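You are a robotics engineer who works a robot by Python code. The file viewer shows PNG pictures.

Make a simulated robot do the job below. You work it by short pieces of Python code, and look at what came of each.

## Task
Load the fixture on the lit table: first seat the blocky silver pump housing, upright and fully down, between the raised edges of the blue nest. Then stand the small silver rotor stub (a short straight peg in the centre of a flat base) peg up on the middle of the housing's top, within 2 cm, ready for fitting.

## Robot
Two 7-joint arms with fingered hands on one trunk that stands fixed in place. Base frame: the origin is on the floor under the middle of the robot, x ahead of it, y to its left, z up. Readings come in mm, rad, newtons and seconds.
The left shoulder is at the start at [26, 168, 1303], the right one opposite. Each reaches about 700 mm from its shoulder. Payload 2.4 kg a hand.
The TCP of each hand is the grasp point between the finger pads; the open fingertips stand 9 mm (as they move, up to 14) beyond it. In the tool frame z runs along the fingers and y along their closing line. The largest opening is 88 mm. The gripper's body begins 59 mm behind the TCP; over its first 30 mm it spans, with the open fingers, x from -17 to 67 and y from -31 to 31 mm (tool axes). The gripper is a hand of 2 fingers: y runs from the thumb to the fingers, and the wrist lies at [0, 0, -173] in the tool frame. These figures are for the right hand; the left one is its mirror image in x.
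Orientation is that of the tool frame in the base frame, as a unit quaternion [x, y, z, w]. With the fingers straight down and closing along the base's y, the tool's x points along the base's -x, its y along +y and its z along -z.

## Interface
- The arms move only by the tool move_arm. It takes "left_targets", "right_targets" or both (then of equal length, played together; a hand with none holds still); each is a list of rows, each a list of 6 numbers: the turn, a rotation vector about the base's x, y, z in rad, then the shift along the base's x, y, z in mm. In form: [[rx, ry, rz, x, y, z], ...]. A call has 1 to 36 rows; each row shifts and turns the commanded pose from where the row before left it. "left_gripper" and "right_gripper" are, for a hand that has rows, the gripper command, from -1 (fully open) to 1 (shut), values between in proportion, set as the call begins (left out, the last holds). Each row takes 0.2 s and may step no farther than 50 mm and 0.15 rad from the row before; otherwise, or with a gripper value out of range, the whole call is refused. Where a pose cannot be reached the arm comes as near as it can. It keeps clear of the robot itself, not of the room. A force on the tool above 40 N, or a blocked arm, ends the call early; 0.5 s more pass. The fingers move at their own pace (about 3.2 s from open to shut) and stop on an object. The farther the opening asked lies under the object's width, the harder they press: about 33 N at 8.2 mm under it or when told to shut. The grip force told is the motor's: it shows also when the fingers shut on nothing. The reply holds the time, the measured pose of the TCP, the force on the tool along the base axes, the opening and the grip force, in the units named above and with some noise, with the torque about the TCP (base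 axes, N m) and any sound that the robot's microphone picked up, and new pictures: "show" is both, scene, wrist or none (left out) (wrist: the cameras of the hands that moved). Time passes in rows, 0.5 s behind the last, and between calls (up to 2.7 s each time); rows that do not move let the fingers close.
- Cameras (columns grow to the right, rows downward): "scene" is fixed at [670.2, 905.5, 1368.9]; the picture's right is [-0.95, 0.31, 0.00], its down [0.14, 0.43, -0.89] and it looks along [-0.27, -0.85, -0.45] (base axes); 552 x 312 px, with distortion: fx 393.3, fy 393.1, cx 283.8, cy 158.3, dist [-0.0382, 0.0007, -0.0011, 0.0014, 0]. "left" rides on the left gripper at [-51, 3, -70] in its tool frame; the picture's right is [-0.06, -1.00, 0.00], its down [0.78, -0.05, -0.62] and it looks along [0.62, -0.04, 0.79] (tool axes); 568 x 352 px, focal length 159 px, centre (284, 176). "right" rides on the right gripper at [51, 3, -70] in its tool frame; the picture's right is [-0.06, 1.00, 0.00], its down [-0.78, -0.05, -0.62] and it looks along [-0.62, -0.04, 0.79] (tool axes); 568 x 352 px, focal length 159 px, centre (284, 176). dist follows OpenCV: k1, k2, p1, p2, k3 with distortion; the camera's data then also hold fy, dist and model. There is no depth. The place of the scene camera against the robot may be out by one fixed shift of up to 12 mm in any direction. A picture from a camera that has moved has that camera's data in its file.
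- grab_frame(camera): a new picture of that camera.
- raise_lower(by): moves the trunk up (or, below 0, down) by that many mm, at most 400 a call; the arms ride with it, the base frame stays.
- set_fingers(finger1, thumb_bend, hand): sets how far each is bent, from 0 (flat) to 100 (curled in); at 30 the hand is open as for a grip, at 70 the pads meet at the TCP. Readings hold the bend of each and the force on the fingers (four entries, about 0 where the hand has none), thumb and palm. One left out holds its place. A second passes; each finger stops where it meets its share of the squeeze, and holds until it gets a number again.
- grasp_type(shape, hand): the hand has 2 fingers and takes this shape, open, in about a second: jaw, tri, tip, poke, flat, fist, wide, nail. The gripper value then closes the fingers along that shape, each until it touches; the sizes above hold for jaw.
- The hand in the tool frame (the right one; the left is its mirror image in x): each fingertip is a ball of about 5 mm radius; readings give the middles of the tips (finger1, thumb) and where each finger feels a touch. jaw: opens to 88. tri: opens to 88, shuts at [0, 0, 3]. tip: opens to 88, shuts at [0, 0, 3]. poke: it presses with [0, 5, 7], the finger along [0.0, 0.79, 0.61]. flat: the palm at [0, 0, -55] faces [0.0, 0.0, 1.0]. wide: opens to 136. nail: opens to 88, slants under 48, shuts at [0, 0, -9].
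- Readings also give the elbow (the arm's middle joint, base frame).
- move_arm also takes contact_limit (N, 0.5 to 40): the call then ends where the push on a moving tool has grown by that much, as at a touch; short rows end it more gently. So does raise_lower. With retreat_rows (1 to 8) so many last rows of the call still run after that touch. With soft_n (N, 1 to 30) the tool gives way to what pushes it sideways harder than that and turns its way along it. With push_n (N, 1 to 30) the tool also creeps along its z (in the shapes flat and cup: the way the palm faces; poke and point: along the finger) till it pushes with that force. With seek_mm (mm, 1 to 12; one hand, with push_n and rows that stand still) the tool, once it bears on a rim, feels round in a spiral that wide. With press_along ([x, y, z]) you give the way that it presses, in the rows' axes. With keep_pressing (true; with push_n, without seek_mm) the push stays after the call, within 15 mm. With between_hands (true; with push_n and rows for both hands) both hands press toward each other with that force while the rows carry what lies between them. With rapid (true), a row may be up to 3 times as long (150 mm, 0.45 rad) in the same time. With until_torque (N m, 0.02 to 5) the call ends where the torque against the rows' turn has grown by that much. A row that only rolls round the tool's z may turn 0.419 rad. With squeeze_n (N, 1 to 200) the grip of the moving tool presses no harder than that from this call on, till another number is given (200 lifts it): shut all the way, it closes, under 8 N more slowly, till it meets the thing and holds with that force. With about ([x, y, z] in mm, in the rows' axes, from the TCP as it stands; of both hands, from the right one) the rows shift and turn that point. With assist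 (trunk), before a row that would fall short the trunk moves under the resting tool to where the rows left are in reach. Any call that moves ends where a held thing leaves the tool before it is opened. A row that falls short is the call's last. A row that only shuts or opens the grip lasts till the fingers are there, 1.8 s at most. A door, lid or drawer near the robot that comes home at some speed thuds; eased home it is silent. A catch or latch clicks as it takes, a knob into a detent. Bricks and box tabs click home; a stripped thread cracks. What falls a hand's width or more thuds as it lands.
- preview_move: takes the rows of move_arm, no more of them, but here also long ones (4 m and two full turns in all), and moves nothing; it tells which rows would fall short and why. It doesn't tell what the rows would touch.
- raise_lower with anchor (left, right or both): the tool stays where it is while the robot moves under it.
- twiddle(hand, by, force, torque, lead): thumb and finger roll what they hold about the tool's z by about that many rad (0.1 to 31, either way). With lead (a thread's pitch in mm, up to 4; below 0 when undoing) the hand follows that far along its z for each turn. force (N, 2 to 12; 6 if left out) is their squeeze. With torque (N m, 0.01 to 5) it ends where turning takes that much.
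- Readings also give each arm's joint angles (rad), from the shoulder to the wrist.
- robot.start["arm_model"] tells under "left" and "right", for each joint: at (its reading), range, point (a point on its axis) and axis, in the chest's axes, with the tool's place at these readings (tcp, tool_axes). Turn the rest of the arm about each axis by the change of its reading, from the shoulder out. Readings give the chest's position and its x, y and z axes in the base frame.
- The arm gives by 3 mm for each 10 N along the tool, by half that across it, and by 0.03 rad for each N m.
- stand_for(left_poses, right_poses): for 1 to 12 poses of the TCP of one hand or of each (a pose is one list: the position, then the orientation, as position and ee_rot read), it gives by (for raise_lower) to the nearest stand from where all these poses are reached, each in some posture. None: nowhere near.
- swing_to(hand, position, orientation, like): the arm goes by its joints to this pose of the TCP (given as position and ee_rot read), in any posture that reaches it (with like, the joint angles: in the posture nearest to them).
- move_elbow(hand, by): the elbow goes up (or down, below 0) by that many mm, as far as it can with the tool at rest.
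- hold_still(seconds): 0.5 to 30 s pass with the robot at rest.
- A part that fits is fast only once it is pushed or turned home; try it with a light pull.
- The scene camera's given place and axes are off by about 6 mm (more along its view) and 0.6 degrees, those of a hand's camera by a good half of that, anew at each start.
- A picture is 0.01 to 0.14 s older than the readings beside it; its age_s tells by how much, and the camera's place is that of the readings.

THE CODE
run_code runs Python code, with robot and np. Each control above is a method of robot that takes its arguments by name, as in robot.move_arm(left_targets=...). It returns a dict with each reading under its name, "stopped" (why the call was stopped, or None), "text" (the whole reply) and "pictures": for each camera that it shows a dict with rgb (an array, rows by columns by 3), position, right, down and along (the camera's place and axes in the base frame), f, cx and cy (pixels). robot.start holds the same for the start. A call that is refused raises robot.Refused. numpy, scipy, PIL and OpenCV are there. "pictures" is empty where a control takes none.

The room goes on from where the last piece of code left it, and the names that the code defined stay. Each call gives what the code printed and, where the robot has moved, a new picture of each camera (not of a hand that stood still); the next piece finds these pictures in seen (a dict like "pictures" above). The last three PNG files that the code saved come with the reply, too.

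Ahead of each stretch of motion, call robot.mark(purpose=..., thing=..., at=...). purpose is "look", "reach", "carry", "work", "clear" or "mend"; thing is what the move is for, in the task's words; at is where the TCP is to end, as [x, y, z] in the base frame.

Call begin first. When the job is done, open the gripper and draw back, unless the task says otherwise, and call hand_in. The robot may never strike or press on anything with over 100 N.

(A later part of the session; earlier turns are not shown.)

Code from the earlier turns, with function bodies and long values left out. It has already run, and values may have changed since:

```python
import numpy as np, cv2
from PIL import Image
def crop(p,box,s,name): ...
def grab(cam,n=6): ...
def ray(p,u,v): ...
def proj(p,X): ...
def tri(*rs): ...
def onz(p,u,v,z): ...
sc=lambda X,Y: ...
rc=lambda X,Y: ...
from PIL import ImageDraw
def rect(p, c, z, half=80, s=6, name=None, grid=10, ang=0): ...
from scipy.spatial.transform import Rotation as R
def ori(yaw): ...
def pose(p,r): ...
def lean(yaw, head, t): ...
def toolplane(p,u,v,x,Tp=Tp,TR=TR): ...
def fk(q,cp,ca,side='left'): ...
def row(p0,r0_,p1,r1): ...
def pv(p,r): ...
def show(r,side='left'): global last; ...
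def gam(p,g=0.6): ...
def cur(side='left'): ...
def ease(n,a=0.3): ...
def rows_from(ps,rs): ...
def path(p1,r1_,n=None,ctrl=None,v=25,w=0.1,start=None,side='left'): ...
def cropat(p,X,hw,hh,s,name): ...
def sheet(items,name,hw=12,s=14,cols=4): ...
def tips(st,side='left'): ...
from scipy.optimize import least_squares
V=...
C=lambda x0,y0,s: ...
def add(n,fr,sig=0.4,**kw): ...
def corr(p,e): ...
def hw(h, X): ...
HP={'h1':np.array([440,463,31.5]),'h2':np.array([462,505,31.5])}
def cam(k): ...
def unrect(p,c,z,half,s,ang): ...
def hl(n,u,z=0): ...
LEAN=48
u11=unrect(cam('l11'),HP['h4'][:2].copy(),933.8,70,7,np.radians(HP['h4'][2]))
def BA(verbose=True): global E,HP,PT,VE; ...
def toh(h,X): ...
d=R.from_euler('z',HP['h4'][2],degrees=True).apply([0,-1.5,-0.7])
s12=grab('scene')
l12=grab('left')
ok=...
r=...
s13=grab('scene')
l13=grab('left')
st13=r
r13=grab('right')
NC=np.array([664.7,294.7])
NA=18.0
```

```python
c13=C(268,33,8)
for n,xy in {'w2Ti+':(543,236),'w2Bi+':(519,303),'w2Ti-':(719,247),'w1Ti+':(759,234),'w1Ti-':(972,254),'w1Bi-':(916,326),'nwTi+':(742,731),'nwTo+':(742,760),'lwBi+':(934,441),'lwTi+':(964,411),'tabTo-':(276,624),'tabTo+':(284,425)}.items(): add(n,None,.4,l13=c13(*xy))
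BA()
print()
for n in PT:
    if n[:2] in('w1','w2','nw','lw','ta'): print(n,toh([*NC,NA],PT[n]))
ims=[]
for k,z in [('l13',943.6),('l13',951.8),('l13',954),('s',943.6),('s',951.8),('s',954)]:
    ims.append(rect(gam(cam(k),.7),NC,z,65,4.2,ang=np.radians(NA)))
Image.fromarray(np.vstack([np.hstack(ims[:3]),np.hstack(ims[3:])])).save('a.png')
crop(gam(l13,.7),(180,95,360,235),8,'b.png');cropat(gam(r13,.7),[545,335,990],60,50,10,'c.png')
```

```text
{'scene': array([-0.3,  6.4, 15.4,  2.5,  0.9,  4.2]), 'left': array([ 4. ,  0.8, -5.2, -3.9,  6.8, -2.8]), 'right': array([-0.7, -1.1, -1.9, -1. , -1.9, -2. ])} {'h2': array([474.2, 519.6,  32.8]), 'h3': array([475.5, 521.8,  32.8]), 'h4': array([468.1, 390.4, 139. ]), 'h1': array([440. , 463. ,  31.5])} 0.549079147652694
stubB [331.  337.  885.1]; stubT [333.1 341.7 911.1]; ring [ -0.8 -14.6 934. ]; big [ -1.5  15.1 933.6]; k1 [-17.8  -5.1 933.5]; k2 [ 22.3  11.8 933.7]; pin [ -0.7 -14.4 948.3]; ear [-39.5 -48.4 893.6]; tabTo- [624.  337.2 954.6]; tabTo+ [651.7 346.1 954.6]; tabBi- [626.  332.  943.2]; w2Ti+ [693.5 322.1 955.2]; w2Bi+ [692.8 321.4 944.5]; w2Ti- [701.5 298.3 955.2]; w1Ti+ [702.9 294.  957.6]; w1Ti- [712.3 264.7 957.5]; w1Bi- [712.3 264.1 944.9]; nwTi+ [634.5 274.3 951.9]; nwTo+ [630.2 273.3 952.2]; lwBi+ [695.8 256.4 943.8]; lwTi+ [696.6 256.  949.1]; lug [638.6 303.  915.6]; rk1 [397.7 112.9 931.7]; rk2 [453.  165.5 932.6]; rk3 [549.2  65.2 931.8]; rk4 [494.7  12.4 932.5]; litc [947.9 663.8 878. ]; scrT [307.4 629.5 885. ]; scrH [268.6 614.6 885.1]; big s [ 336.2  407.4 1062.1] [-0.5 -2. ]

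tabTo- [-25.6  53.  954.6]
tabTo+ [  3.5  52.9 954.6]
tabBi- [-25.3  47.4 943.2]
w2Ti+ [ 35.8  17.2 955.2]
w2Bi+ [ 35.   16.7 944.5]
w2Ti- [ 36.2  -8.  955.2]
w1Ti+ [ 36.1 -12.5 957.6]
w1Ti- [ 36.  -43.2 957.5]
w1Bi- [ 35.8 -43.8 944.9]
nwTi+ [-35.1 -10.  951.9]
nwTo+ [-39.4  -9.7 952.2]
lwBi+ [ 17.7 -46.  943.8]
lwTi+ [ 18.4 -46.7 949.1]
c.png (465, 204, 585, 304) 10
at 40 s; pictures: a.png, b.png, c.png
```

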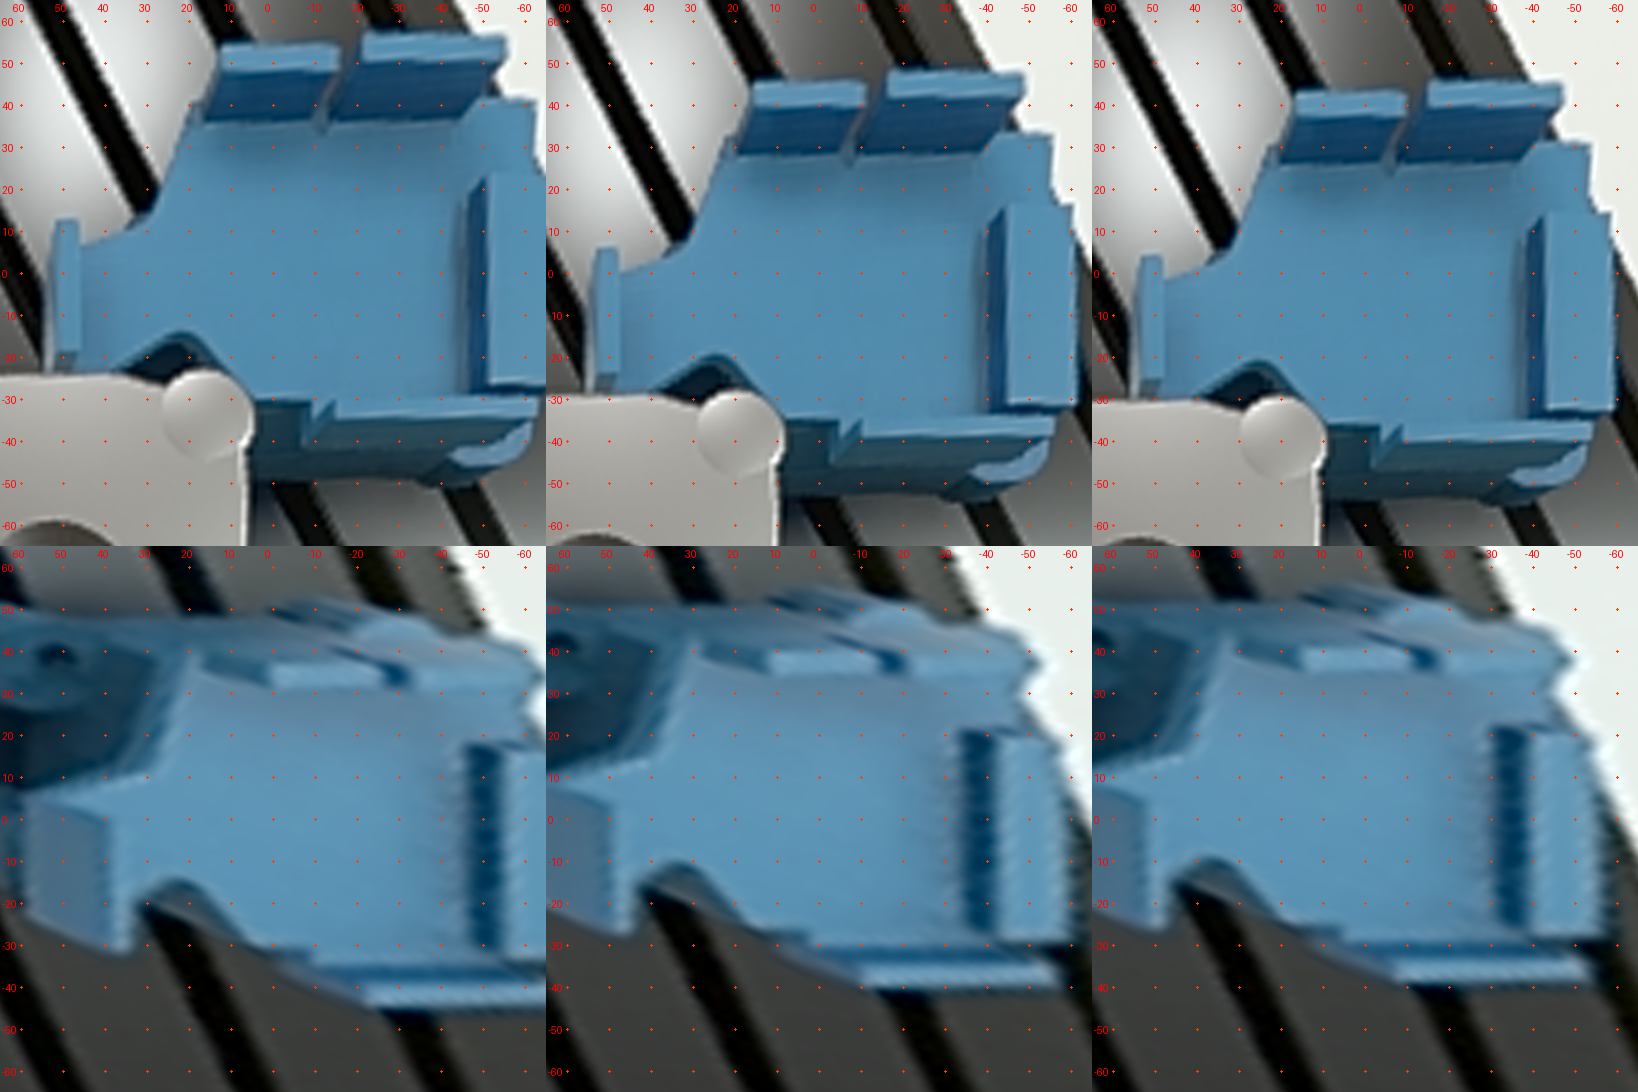

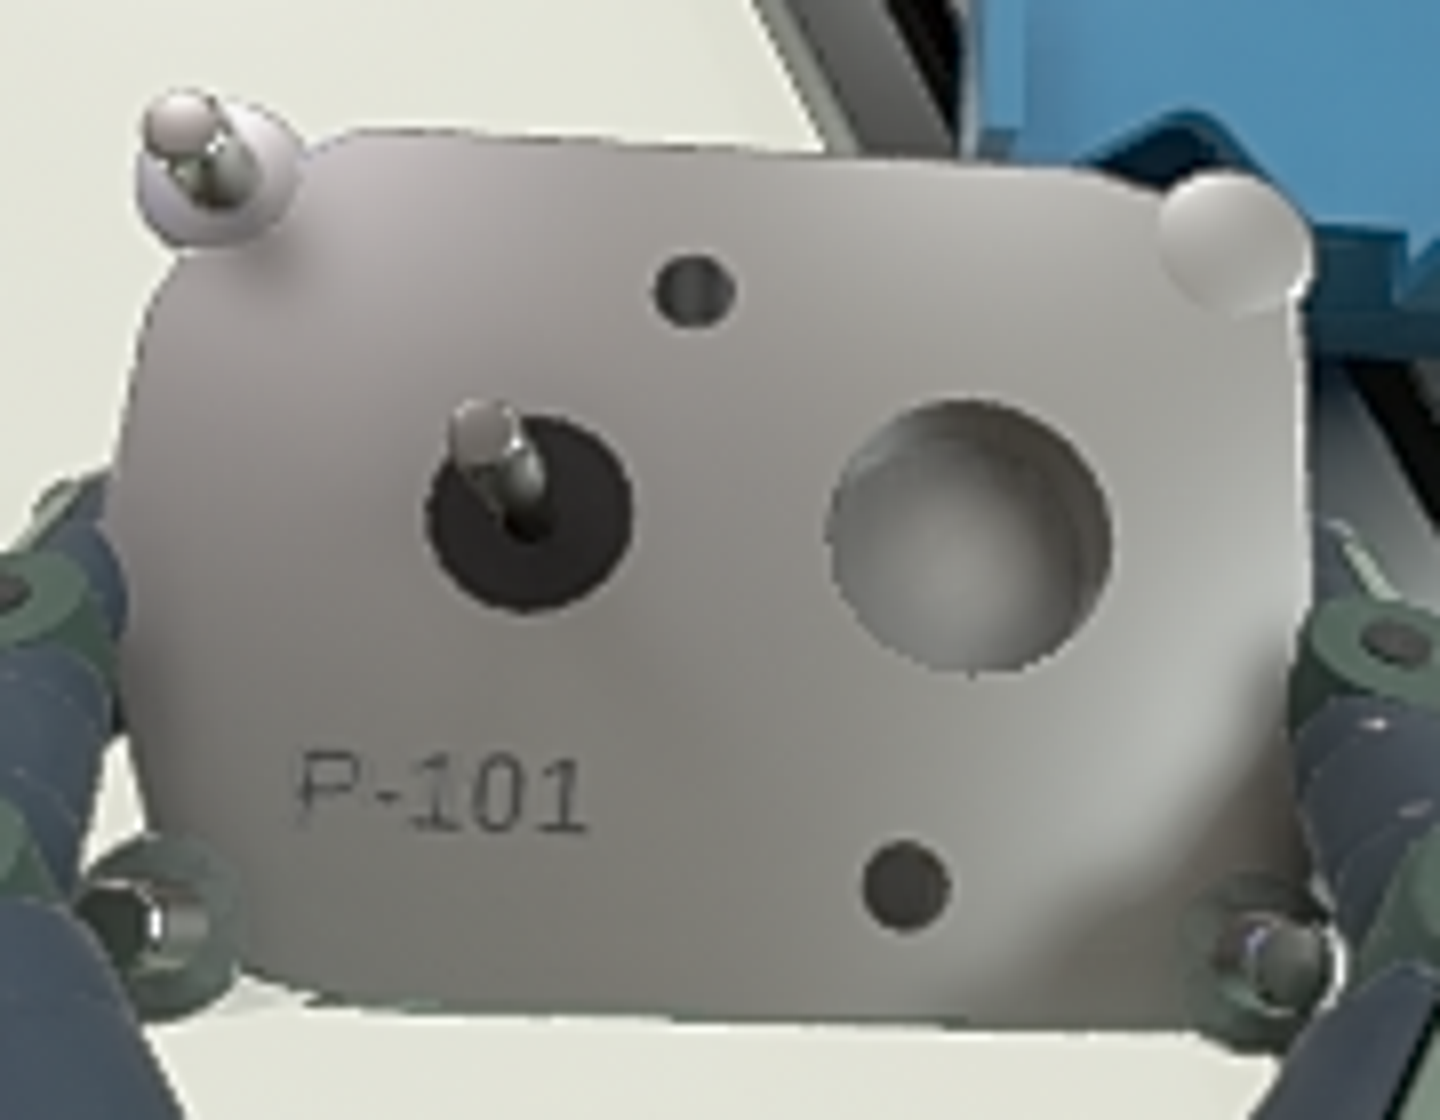

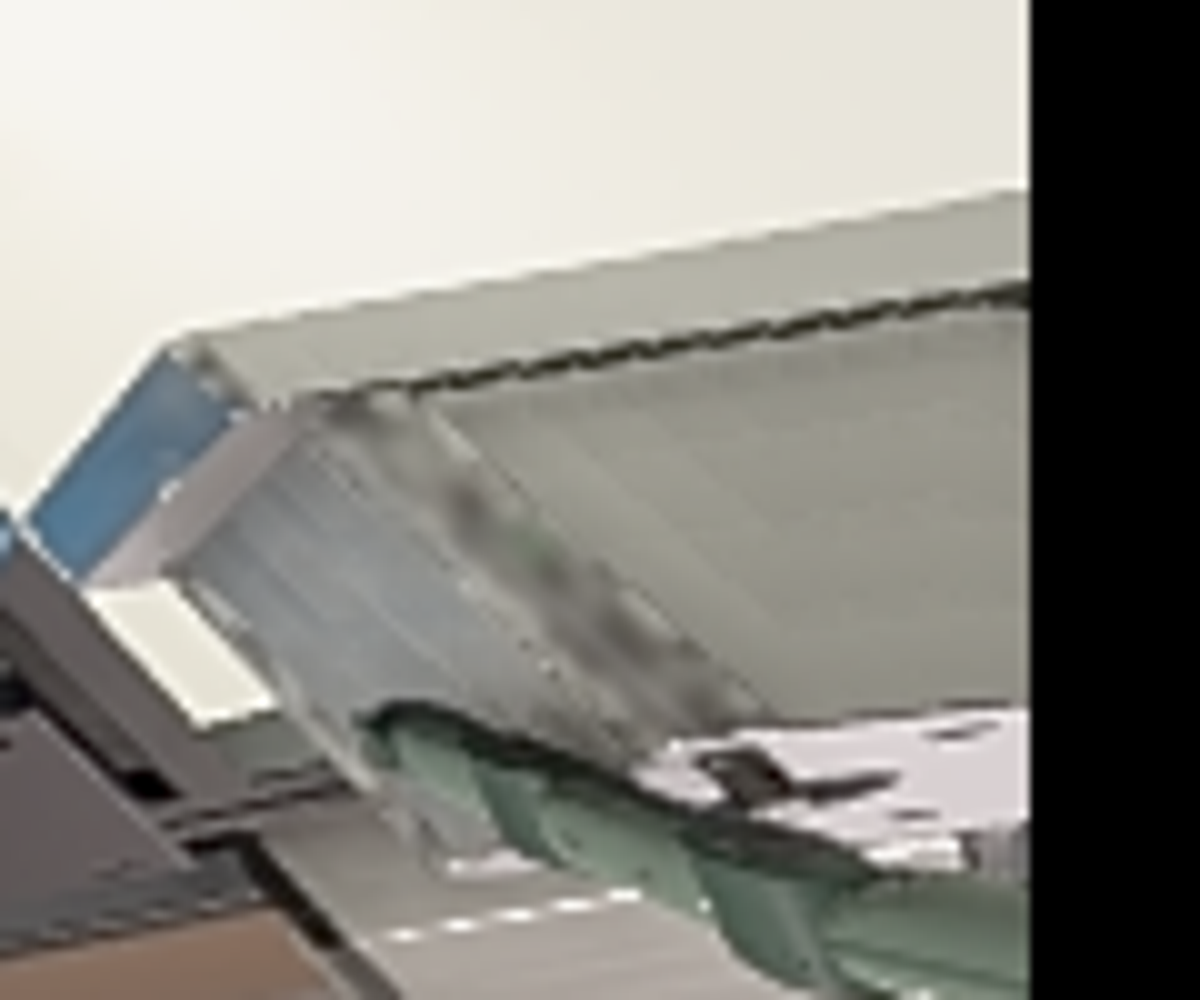

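```python
ZT=882.4
HM={k:PT[k].copy() for k in ['ring','big','k1','k2','pin','ear']}
for k,xy in {'A':(787,641),'D':(288,652),'B':(752,285),'C':(274,305)}.items(): HM[k]=toh(HP['h4'],onz(cam('l11'),*u11(*xy),933.7))
# flange frame: origin at the middle of the underside
FC=np.array([0.9,3.6,ZT]);FR=R.from_euler('z',1.5,degrees=True)
HF={k:FR.inv().apply(v-FC) for k,v in HM.items()};print(HF)
OUT=np.array([[33.3,44.8],[33.3,-44.8],[-9,-44.8],[-19,-57.5],[-47,-57],[-48,-48],[-33.3,-41],[-33.3,44.8],[33.3,44.8]])
def fitH(obs,p0,yaw0,prior=3):
    def T(x): return R.from_rotvec(x[3:]/1000)*R.from_euler('z',yaw0,degrees=True),x[:3]
    def res(x):
        Rr,t=T(x);return np.concatenate([(proj(c,Rr.apply(HF[n])+t)[0]-uv)/s for c,n,uv,s in obs]+[x[3:5]/(17.5*prior)])
    sol=least_squares(res,np.r_[p0,0,0,0]);print('rms',np.sqrt(np.mean(sol.fun**2)),'pos',sol.x[:3],'yaw,tilts',T(sol.x)[0].as_euler('ZYX',degrees=True));return T(sol.x)
cb=C(180,95,8);cs13=C(202,143,10)
LO={'ring':cb(529,514),'big':cb(970,538),'k1':cb(694,292),'k2':cb(906,886),'pin':cb(483,435),'A':cb(217,172),'D':cb(1235,243),'B':cb(160,925),'C':cb(1262,962)}
ol=[(cam('l13'),n,np.array(uv),.8 if n in 'BC' else .35) for n,uv in LO.items()]
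os_=[(cam('s'),n,np.array(cs13(*xy)),.35) for n,xy in {'ring':(528,448),'big':(433,378),'k1':(407,460),'k2':(565,334),'ear':(444,835),'pin':(527,372)}.items()]
fitH(ol,[545,335,970],198);RH,tH=fitH(ol+os_,[545,335,970],198)
def overlay(c,p,Rr,t,box,s,name=None,extra=None):
    im=Image.fromarray(gam(p,.7)['rgb']).crop(box);im=im.resize((im.width*s,im.height*s),Image.BICUBIC);d=ImageDraw.Draw(im)
    for z,col in [(0,'red'),(11,'yellow')]:
        uv=(proj(c,Rr.apply(np.c_[OUT,np.full(len(OUT),z)])+t)-box[:2])*s;d.line([tuple(x) for x in uv],fill=col)
    for k in HF:
        u,v=(proj(c,Rr.apply(HF[k])+t)[0]-box[:2])*s;d.ellipse((u-2,v-2,u+2,v+2),fill='lime')
    if name: im.save(name)
    return im
V['r13']=(r13,'right',st13);VE['r13']=np.zeros(6)
overlay(cam('s'),s13,RH,tH,(212,160,292,240),12,'a.png');overlay(cam('r13'),r13,RH,tH,(455,204,568,304),10,'b.png')
```

```text
{'ring': array([ -2.1, -18.1,  51.6]), 'big': array([-2.1, 11.6, 51.2]), 'k1': array([-18.9,  -8.2,  51.1]), 'k2': array([21.6,  7.7, 51.3]), 'pin': array([ -2.1, -17.9,  65.9]), 'ear': array([-41.7, -50.9,  11.2]), 'A': array([-25.7, -42. ,  51.3]), 'D': array([-25.1,  30.4,  51.3]), 'B': array([ 26. , -38.7,  51.3]), 'C': array([25.3, 30.8, 51.3])}
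rms 0.48826588481946964 pos [543.5 334.7 971.9] yaw,tilts [-162.1   -1.9    0.6]
rms 0.7475787367947506 pos [543.7 334.7 971.6] yaw,tilts [-162.1   -1.9    0.7]
at 40 s; pictures: a.png, b.png
```

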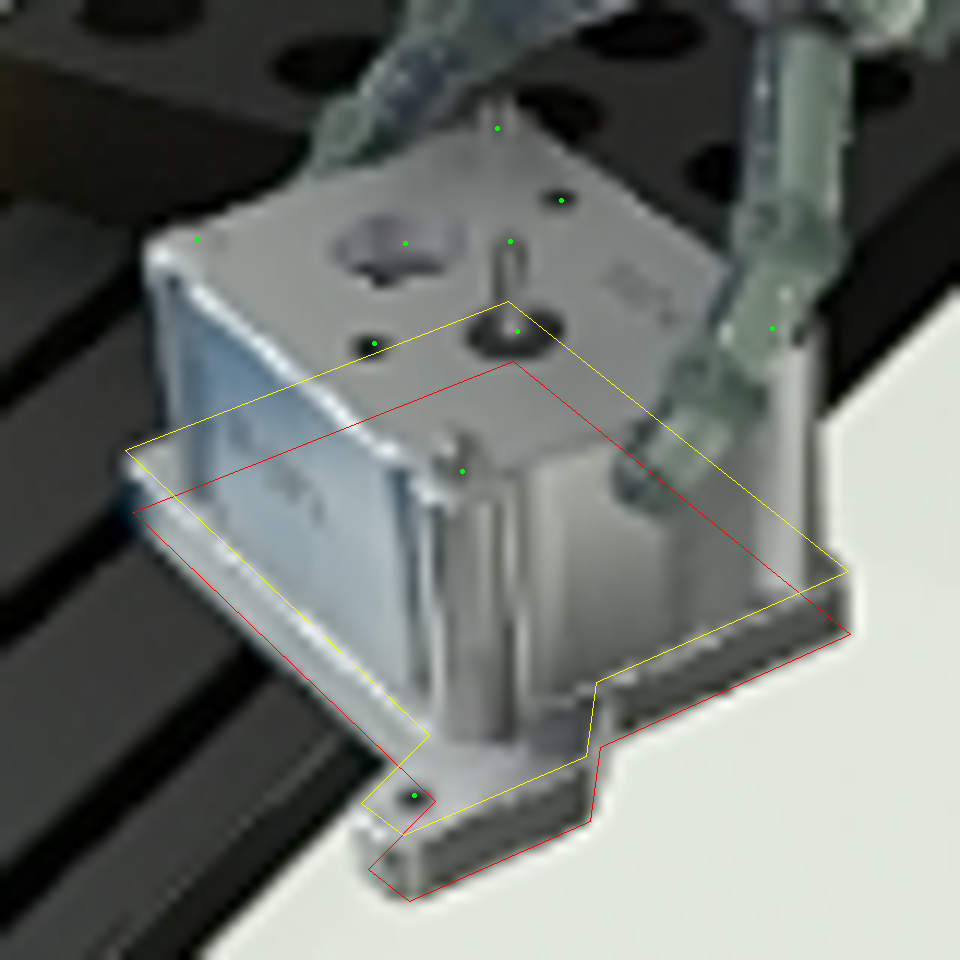

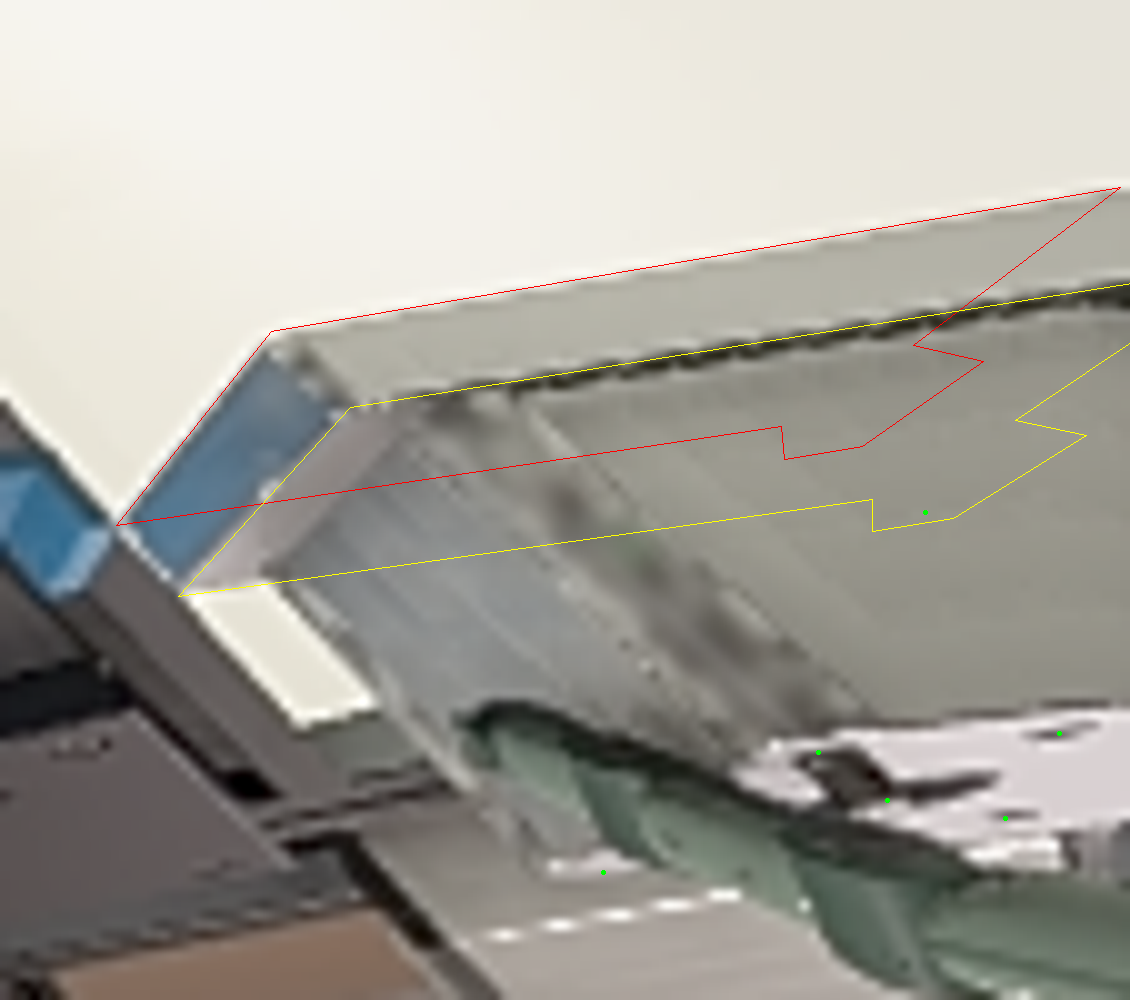

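```python
NCc=hw([*NC,NA],[0.35,0.7,944.2]);RT=R.from_euler('z',198.2,degrees=True)
def goal(RH,tH,z):
    p,o=cur();dR=RT*RH.inv();return np.array([*NCc[:2],z])+dR.apply(p-tH),dR*o
pg,og=goal(RH,tH,962);print(pg,np.degrees(np.arccos(-og.apply([0,0,1])[2])))
robot.mark(purpose='carry',thing='pump housing',at=(pg-[0,0,18]).tolist())
rows=path(pg,og,n=12,ctrl=[pg+[-25,8,16]])
t=robot.preview_move(left_targets=rows+[[0,0,0,0,0,-22]])['text'];print(t)
if t.startswith('every'):
    r=robot.move_arm(left_targets=rows);show(r)
s14=grab('scene');l14=grab('left');st14=r;r14=grab('right')
V['l14']=(l14,'left',st14);VE['l14']=np.zeros(6);V['r14']=(r14,'right',st14);VE['r14']=np.zeros(6)
tE=np.array([*NCc[:2],962])
overlay(cam('s'),s14,RT,tE,(135,160,225,250),12,'a.png');overlay(cam('r1'),r14,RT,tE,(385,232,495,322),11,'b.png');overlay(cam('l14'),l14,RT,tE,(180,95,360,235),8,'c.png')
```

```text
[ 664.2  295.3 1006.2] 49.758681283298635
every row is in reach
left fingertips at the last pose, as now bent (base frame): [[650.0, 340.0, 984.0], [679.0, 258.0, 981.0]]
stop None t 43.3
  position [664.1, 295.2, 1007.9]
  ee_rot [-0.14, 0.896, 0.072, 0.415]
  wrist_force [0.1, -0.2, -7.9]
  ft_torque [-0.02, 0.0, 0.01]
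  finger_gap 73.4
  grip_force 33.2
  joint angles [1.627, 0.539, -1.676, 0.782, 1.023, -0.794, 2.405]
  elbow [284.5, 280.0, 1138.5]
  finger forces [30.1, 0.0, 0.1, 0.0, 30.1, 0.1]
  fingertips [[0.3, 46.8, 2.0], [0.6, -39.6, 5.3]]
  chest [23.6, 1.9, 1150.1]
  left_touch [[0.7, 44.7, 0.9], [0.3, -37.3, 2.2]]
  left joints allow a turn about the tool's z of [5.411, -0.698]
at 43 s; pictures: scene, left, a.png, b.png, c.png
```

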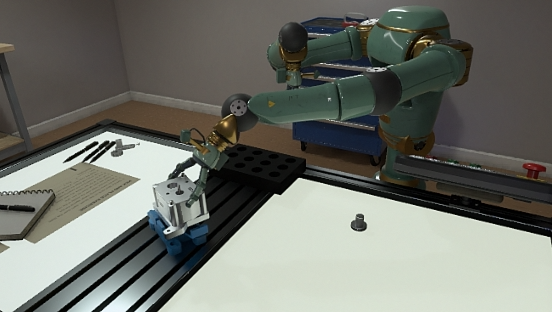

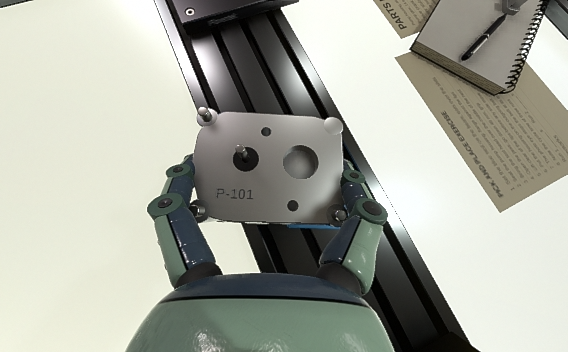

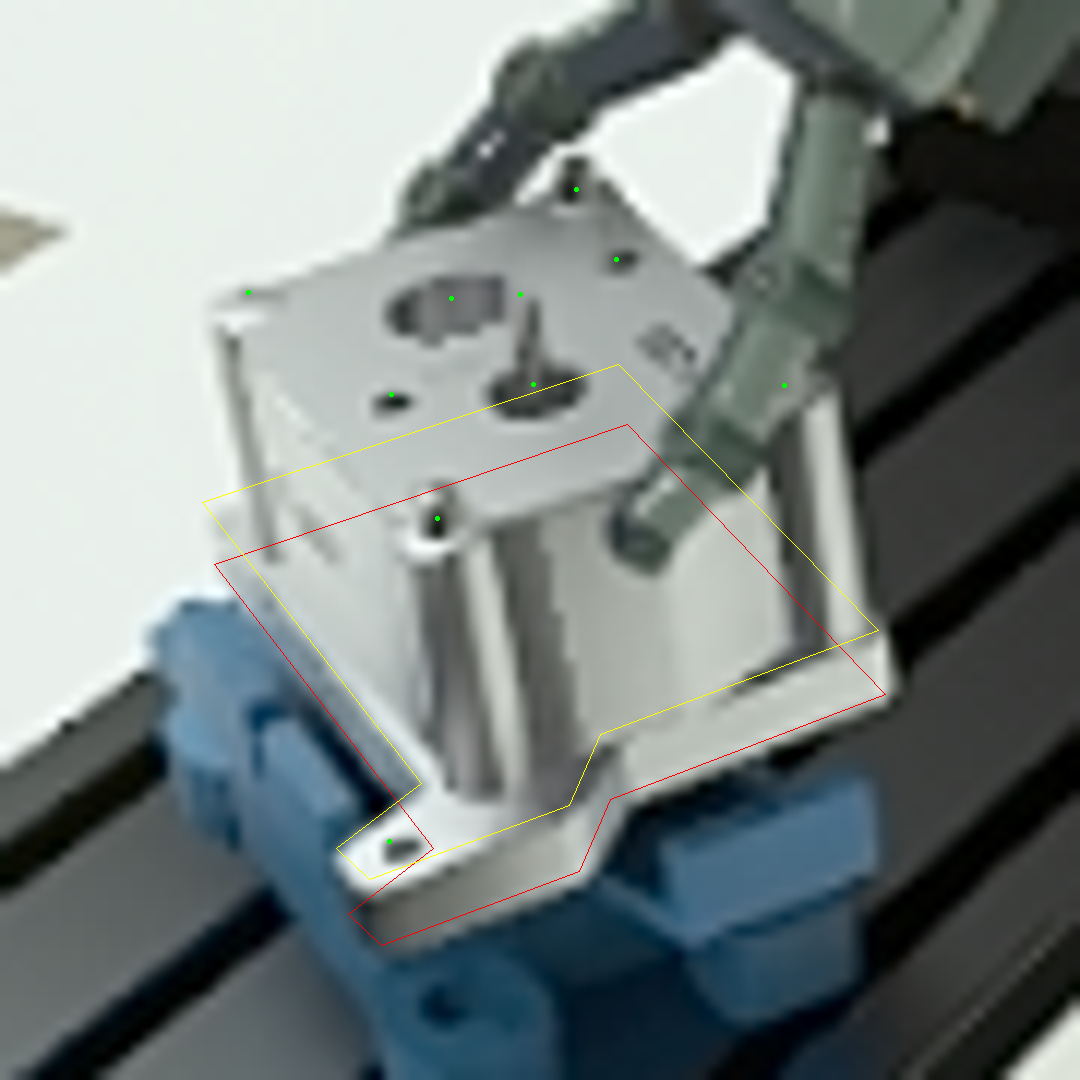

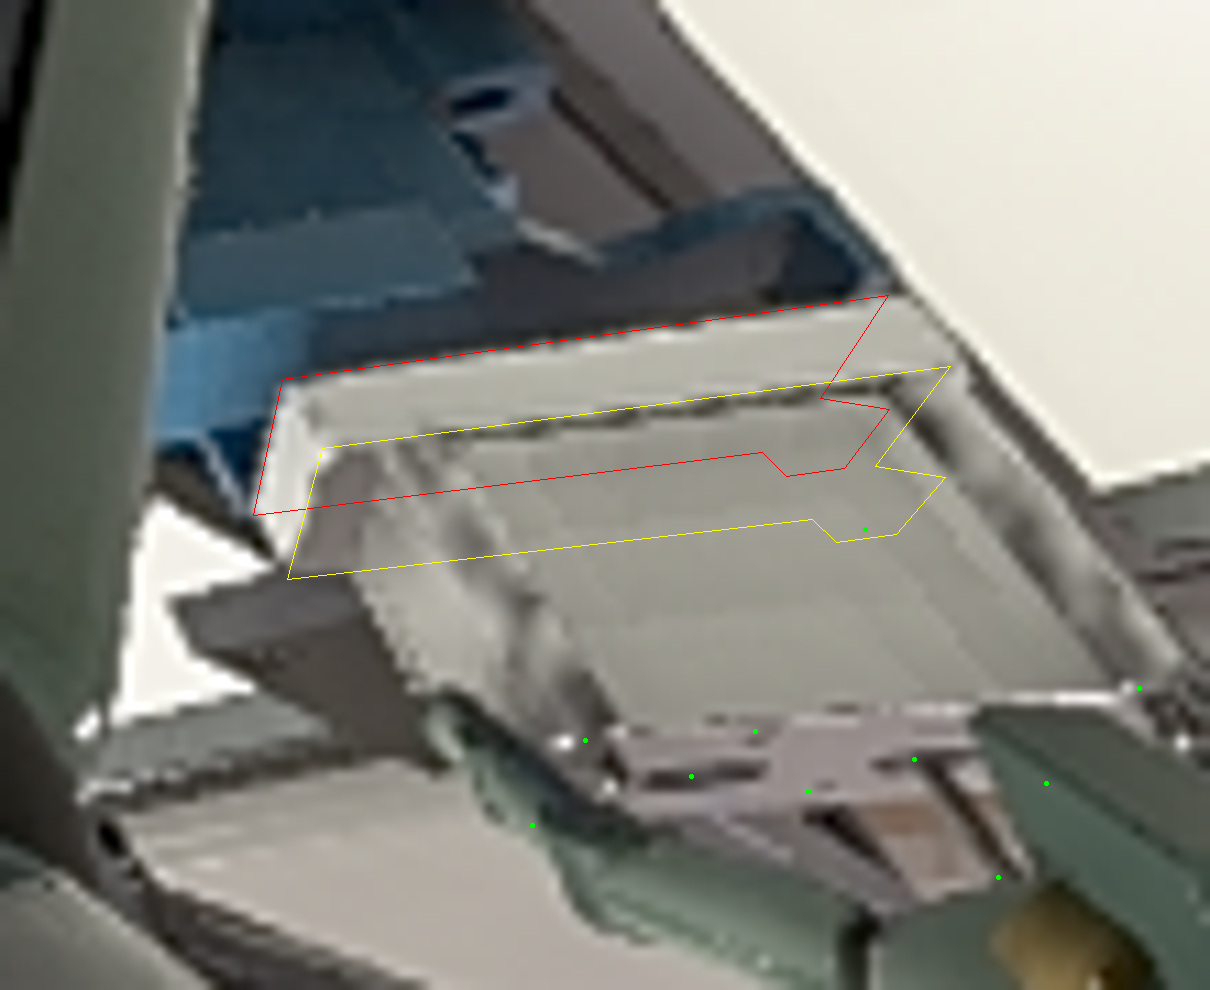

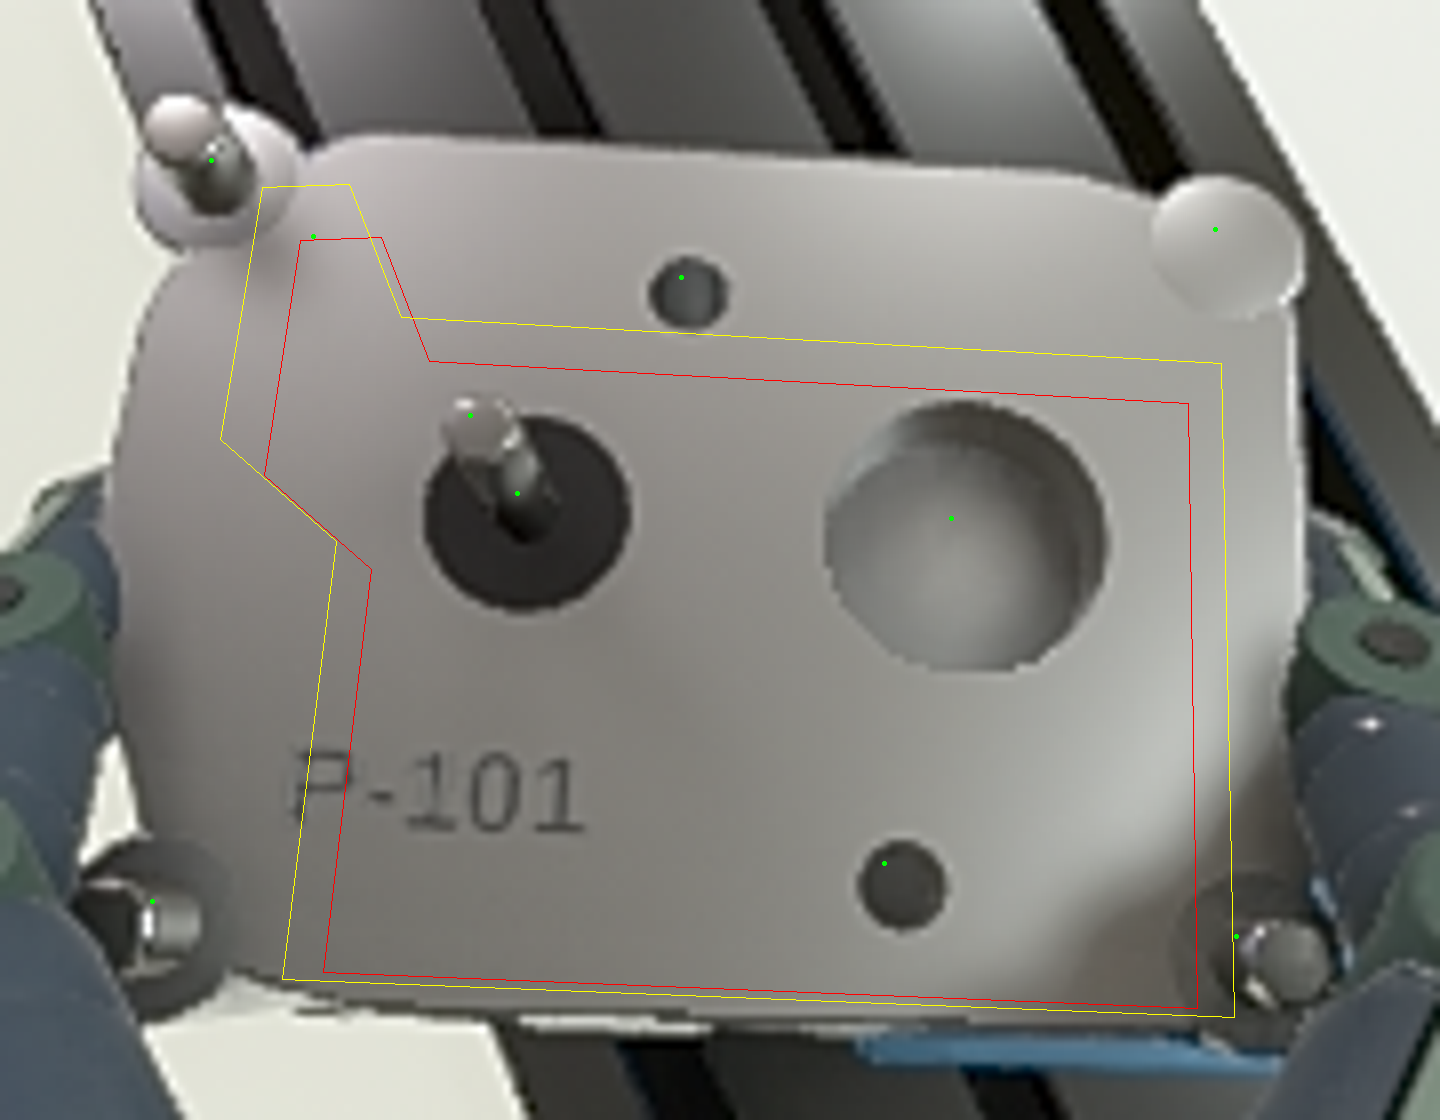

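```python
cs14=C(135,160,12);cr14=C(384.5,231.5,11)
HF['f1']=np.array([32.5,44,0]);HF['f2']=np.array([32.5,-44,0]);HF['f3']=np.array([-32.5,44,0])
os_=[(cam('s'),n,np.array(cs14(*xy)),.3) for n,xy in {'ring':(537,394),'big':(450,306),'k1':(393,403),'k2':(620,261),'ear':(401,849),'pin':(528,300),'f2':(895,695)}.items()]
or_=[(cam('r1'),n,np.array(cr14(*xy)),.5) for n,xy in {'f1':(292,388),'f2':(898,298),'f3':(260,518),'big':(707,776)}.items()]
ol=[(cam('l14'),n,np.array(uv)+[-.5,0],2.0) for n,uv in LO.items()]
for ob in (os_+or_,ol,os_+or_+ol):
    RH,tH=fitH(ob,tE,198);print(toh([*NCc[:2],18.2],tH))
```

```text
rms 0.8078549130092109 pos [663.7 296.1 961.6] yaw,tilts [-161.3   -0.9    0.2]
[ -0.8   0.9 961.6]
rms 0.09611382146628757 pos [663.6 294.2 963. ] yaw,tilts [-161.7   -0.1   -0.1]
[ -1.6  -0.8 963. ]
rms 0.944959337924143 pos [663.4 295.  961.3] yaw,tilts [-161.7   -1.1    0.2]
[ -1.5   0.  961.3]
at 43 s; pictures: none, as the robot has not moved
```

```python
d=R.from_euler('z',18.2,degrees=True).apply([1.1,-0.2,0])
rows=[[0,0,0,d[0],d[1],-2]]+[[0,0,0,0,0,z] for z in (-2.5,-2.5,-2.5,-2.5,-2,-1.5,-1,-1,-1,-1,-1)]
r=robot.move_arm(left_targets=rows,contact_limit=9);show(r)
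s15=grab('scene');l15=grab('left');st15=r;r15=grab('right')
V['l15']=(l15,'left',st15);VE['l15']=np.zeros(6)
tE=NCc.copy()
overlay(cam('s'),s15,RT,tE,(135,165,225,255),12,'a.png');overlay(cam('r1'),r15,RT,tE,(385,232,495,322),11,'b.png');overlay(cam('l15'),l15,RT,tE,(180,95,380,245),7,'c.png')
```

```text
stop stopped in row 12 (left hand): the force on the tool changed by as much as was asked; the commanded pose now lies on the row's line, as far along as the tool got t 46.6
  position [665.1, 295.3, 989.0]
  ee_rot [-0.142, 0.896, 0.073, 0.415]
  wrist_force [1.3, -0.8, -3.4]
  ft_torque [-0.07, -0.06, 0.04]
  finger_gap 73.2
  grip_force 32.6
  joint angles [1.593, 0.518, -1.709, 0.74, 1.03, -0.742, 2.424]
  elbow [285.1, 281.2, 1136.7]
  finger forces [29.4, 0.0, 0.0, 0.0, 30.3, 0.0]
  fingertips [[0.3, 46.8, 2.0], [0.6, -39.6, 5.3]]
  chest [23.4, 1.0, 1152.7]
  left_touch [[-0.5, 44.6, 1.9], [-0.5, -37.6, 2.1]]
  left joints allow a turn about the tool's z of [5.411, -0.698]
  stopped in row 12 (left hand) the force on the tool changed by as much as was asked; the commanded pose now lies on the row's line, as far along as the tool got
at 47 s; pictures: scene, left, a.png, b.png, c.png
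```

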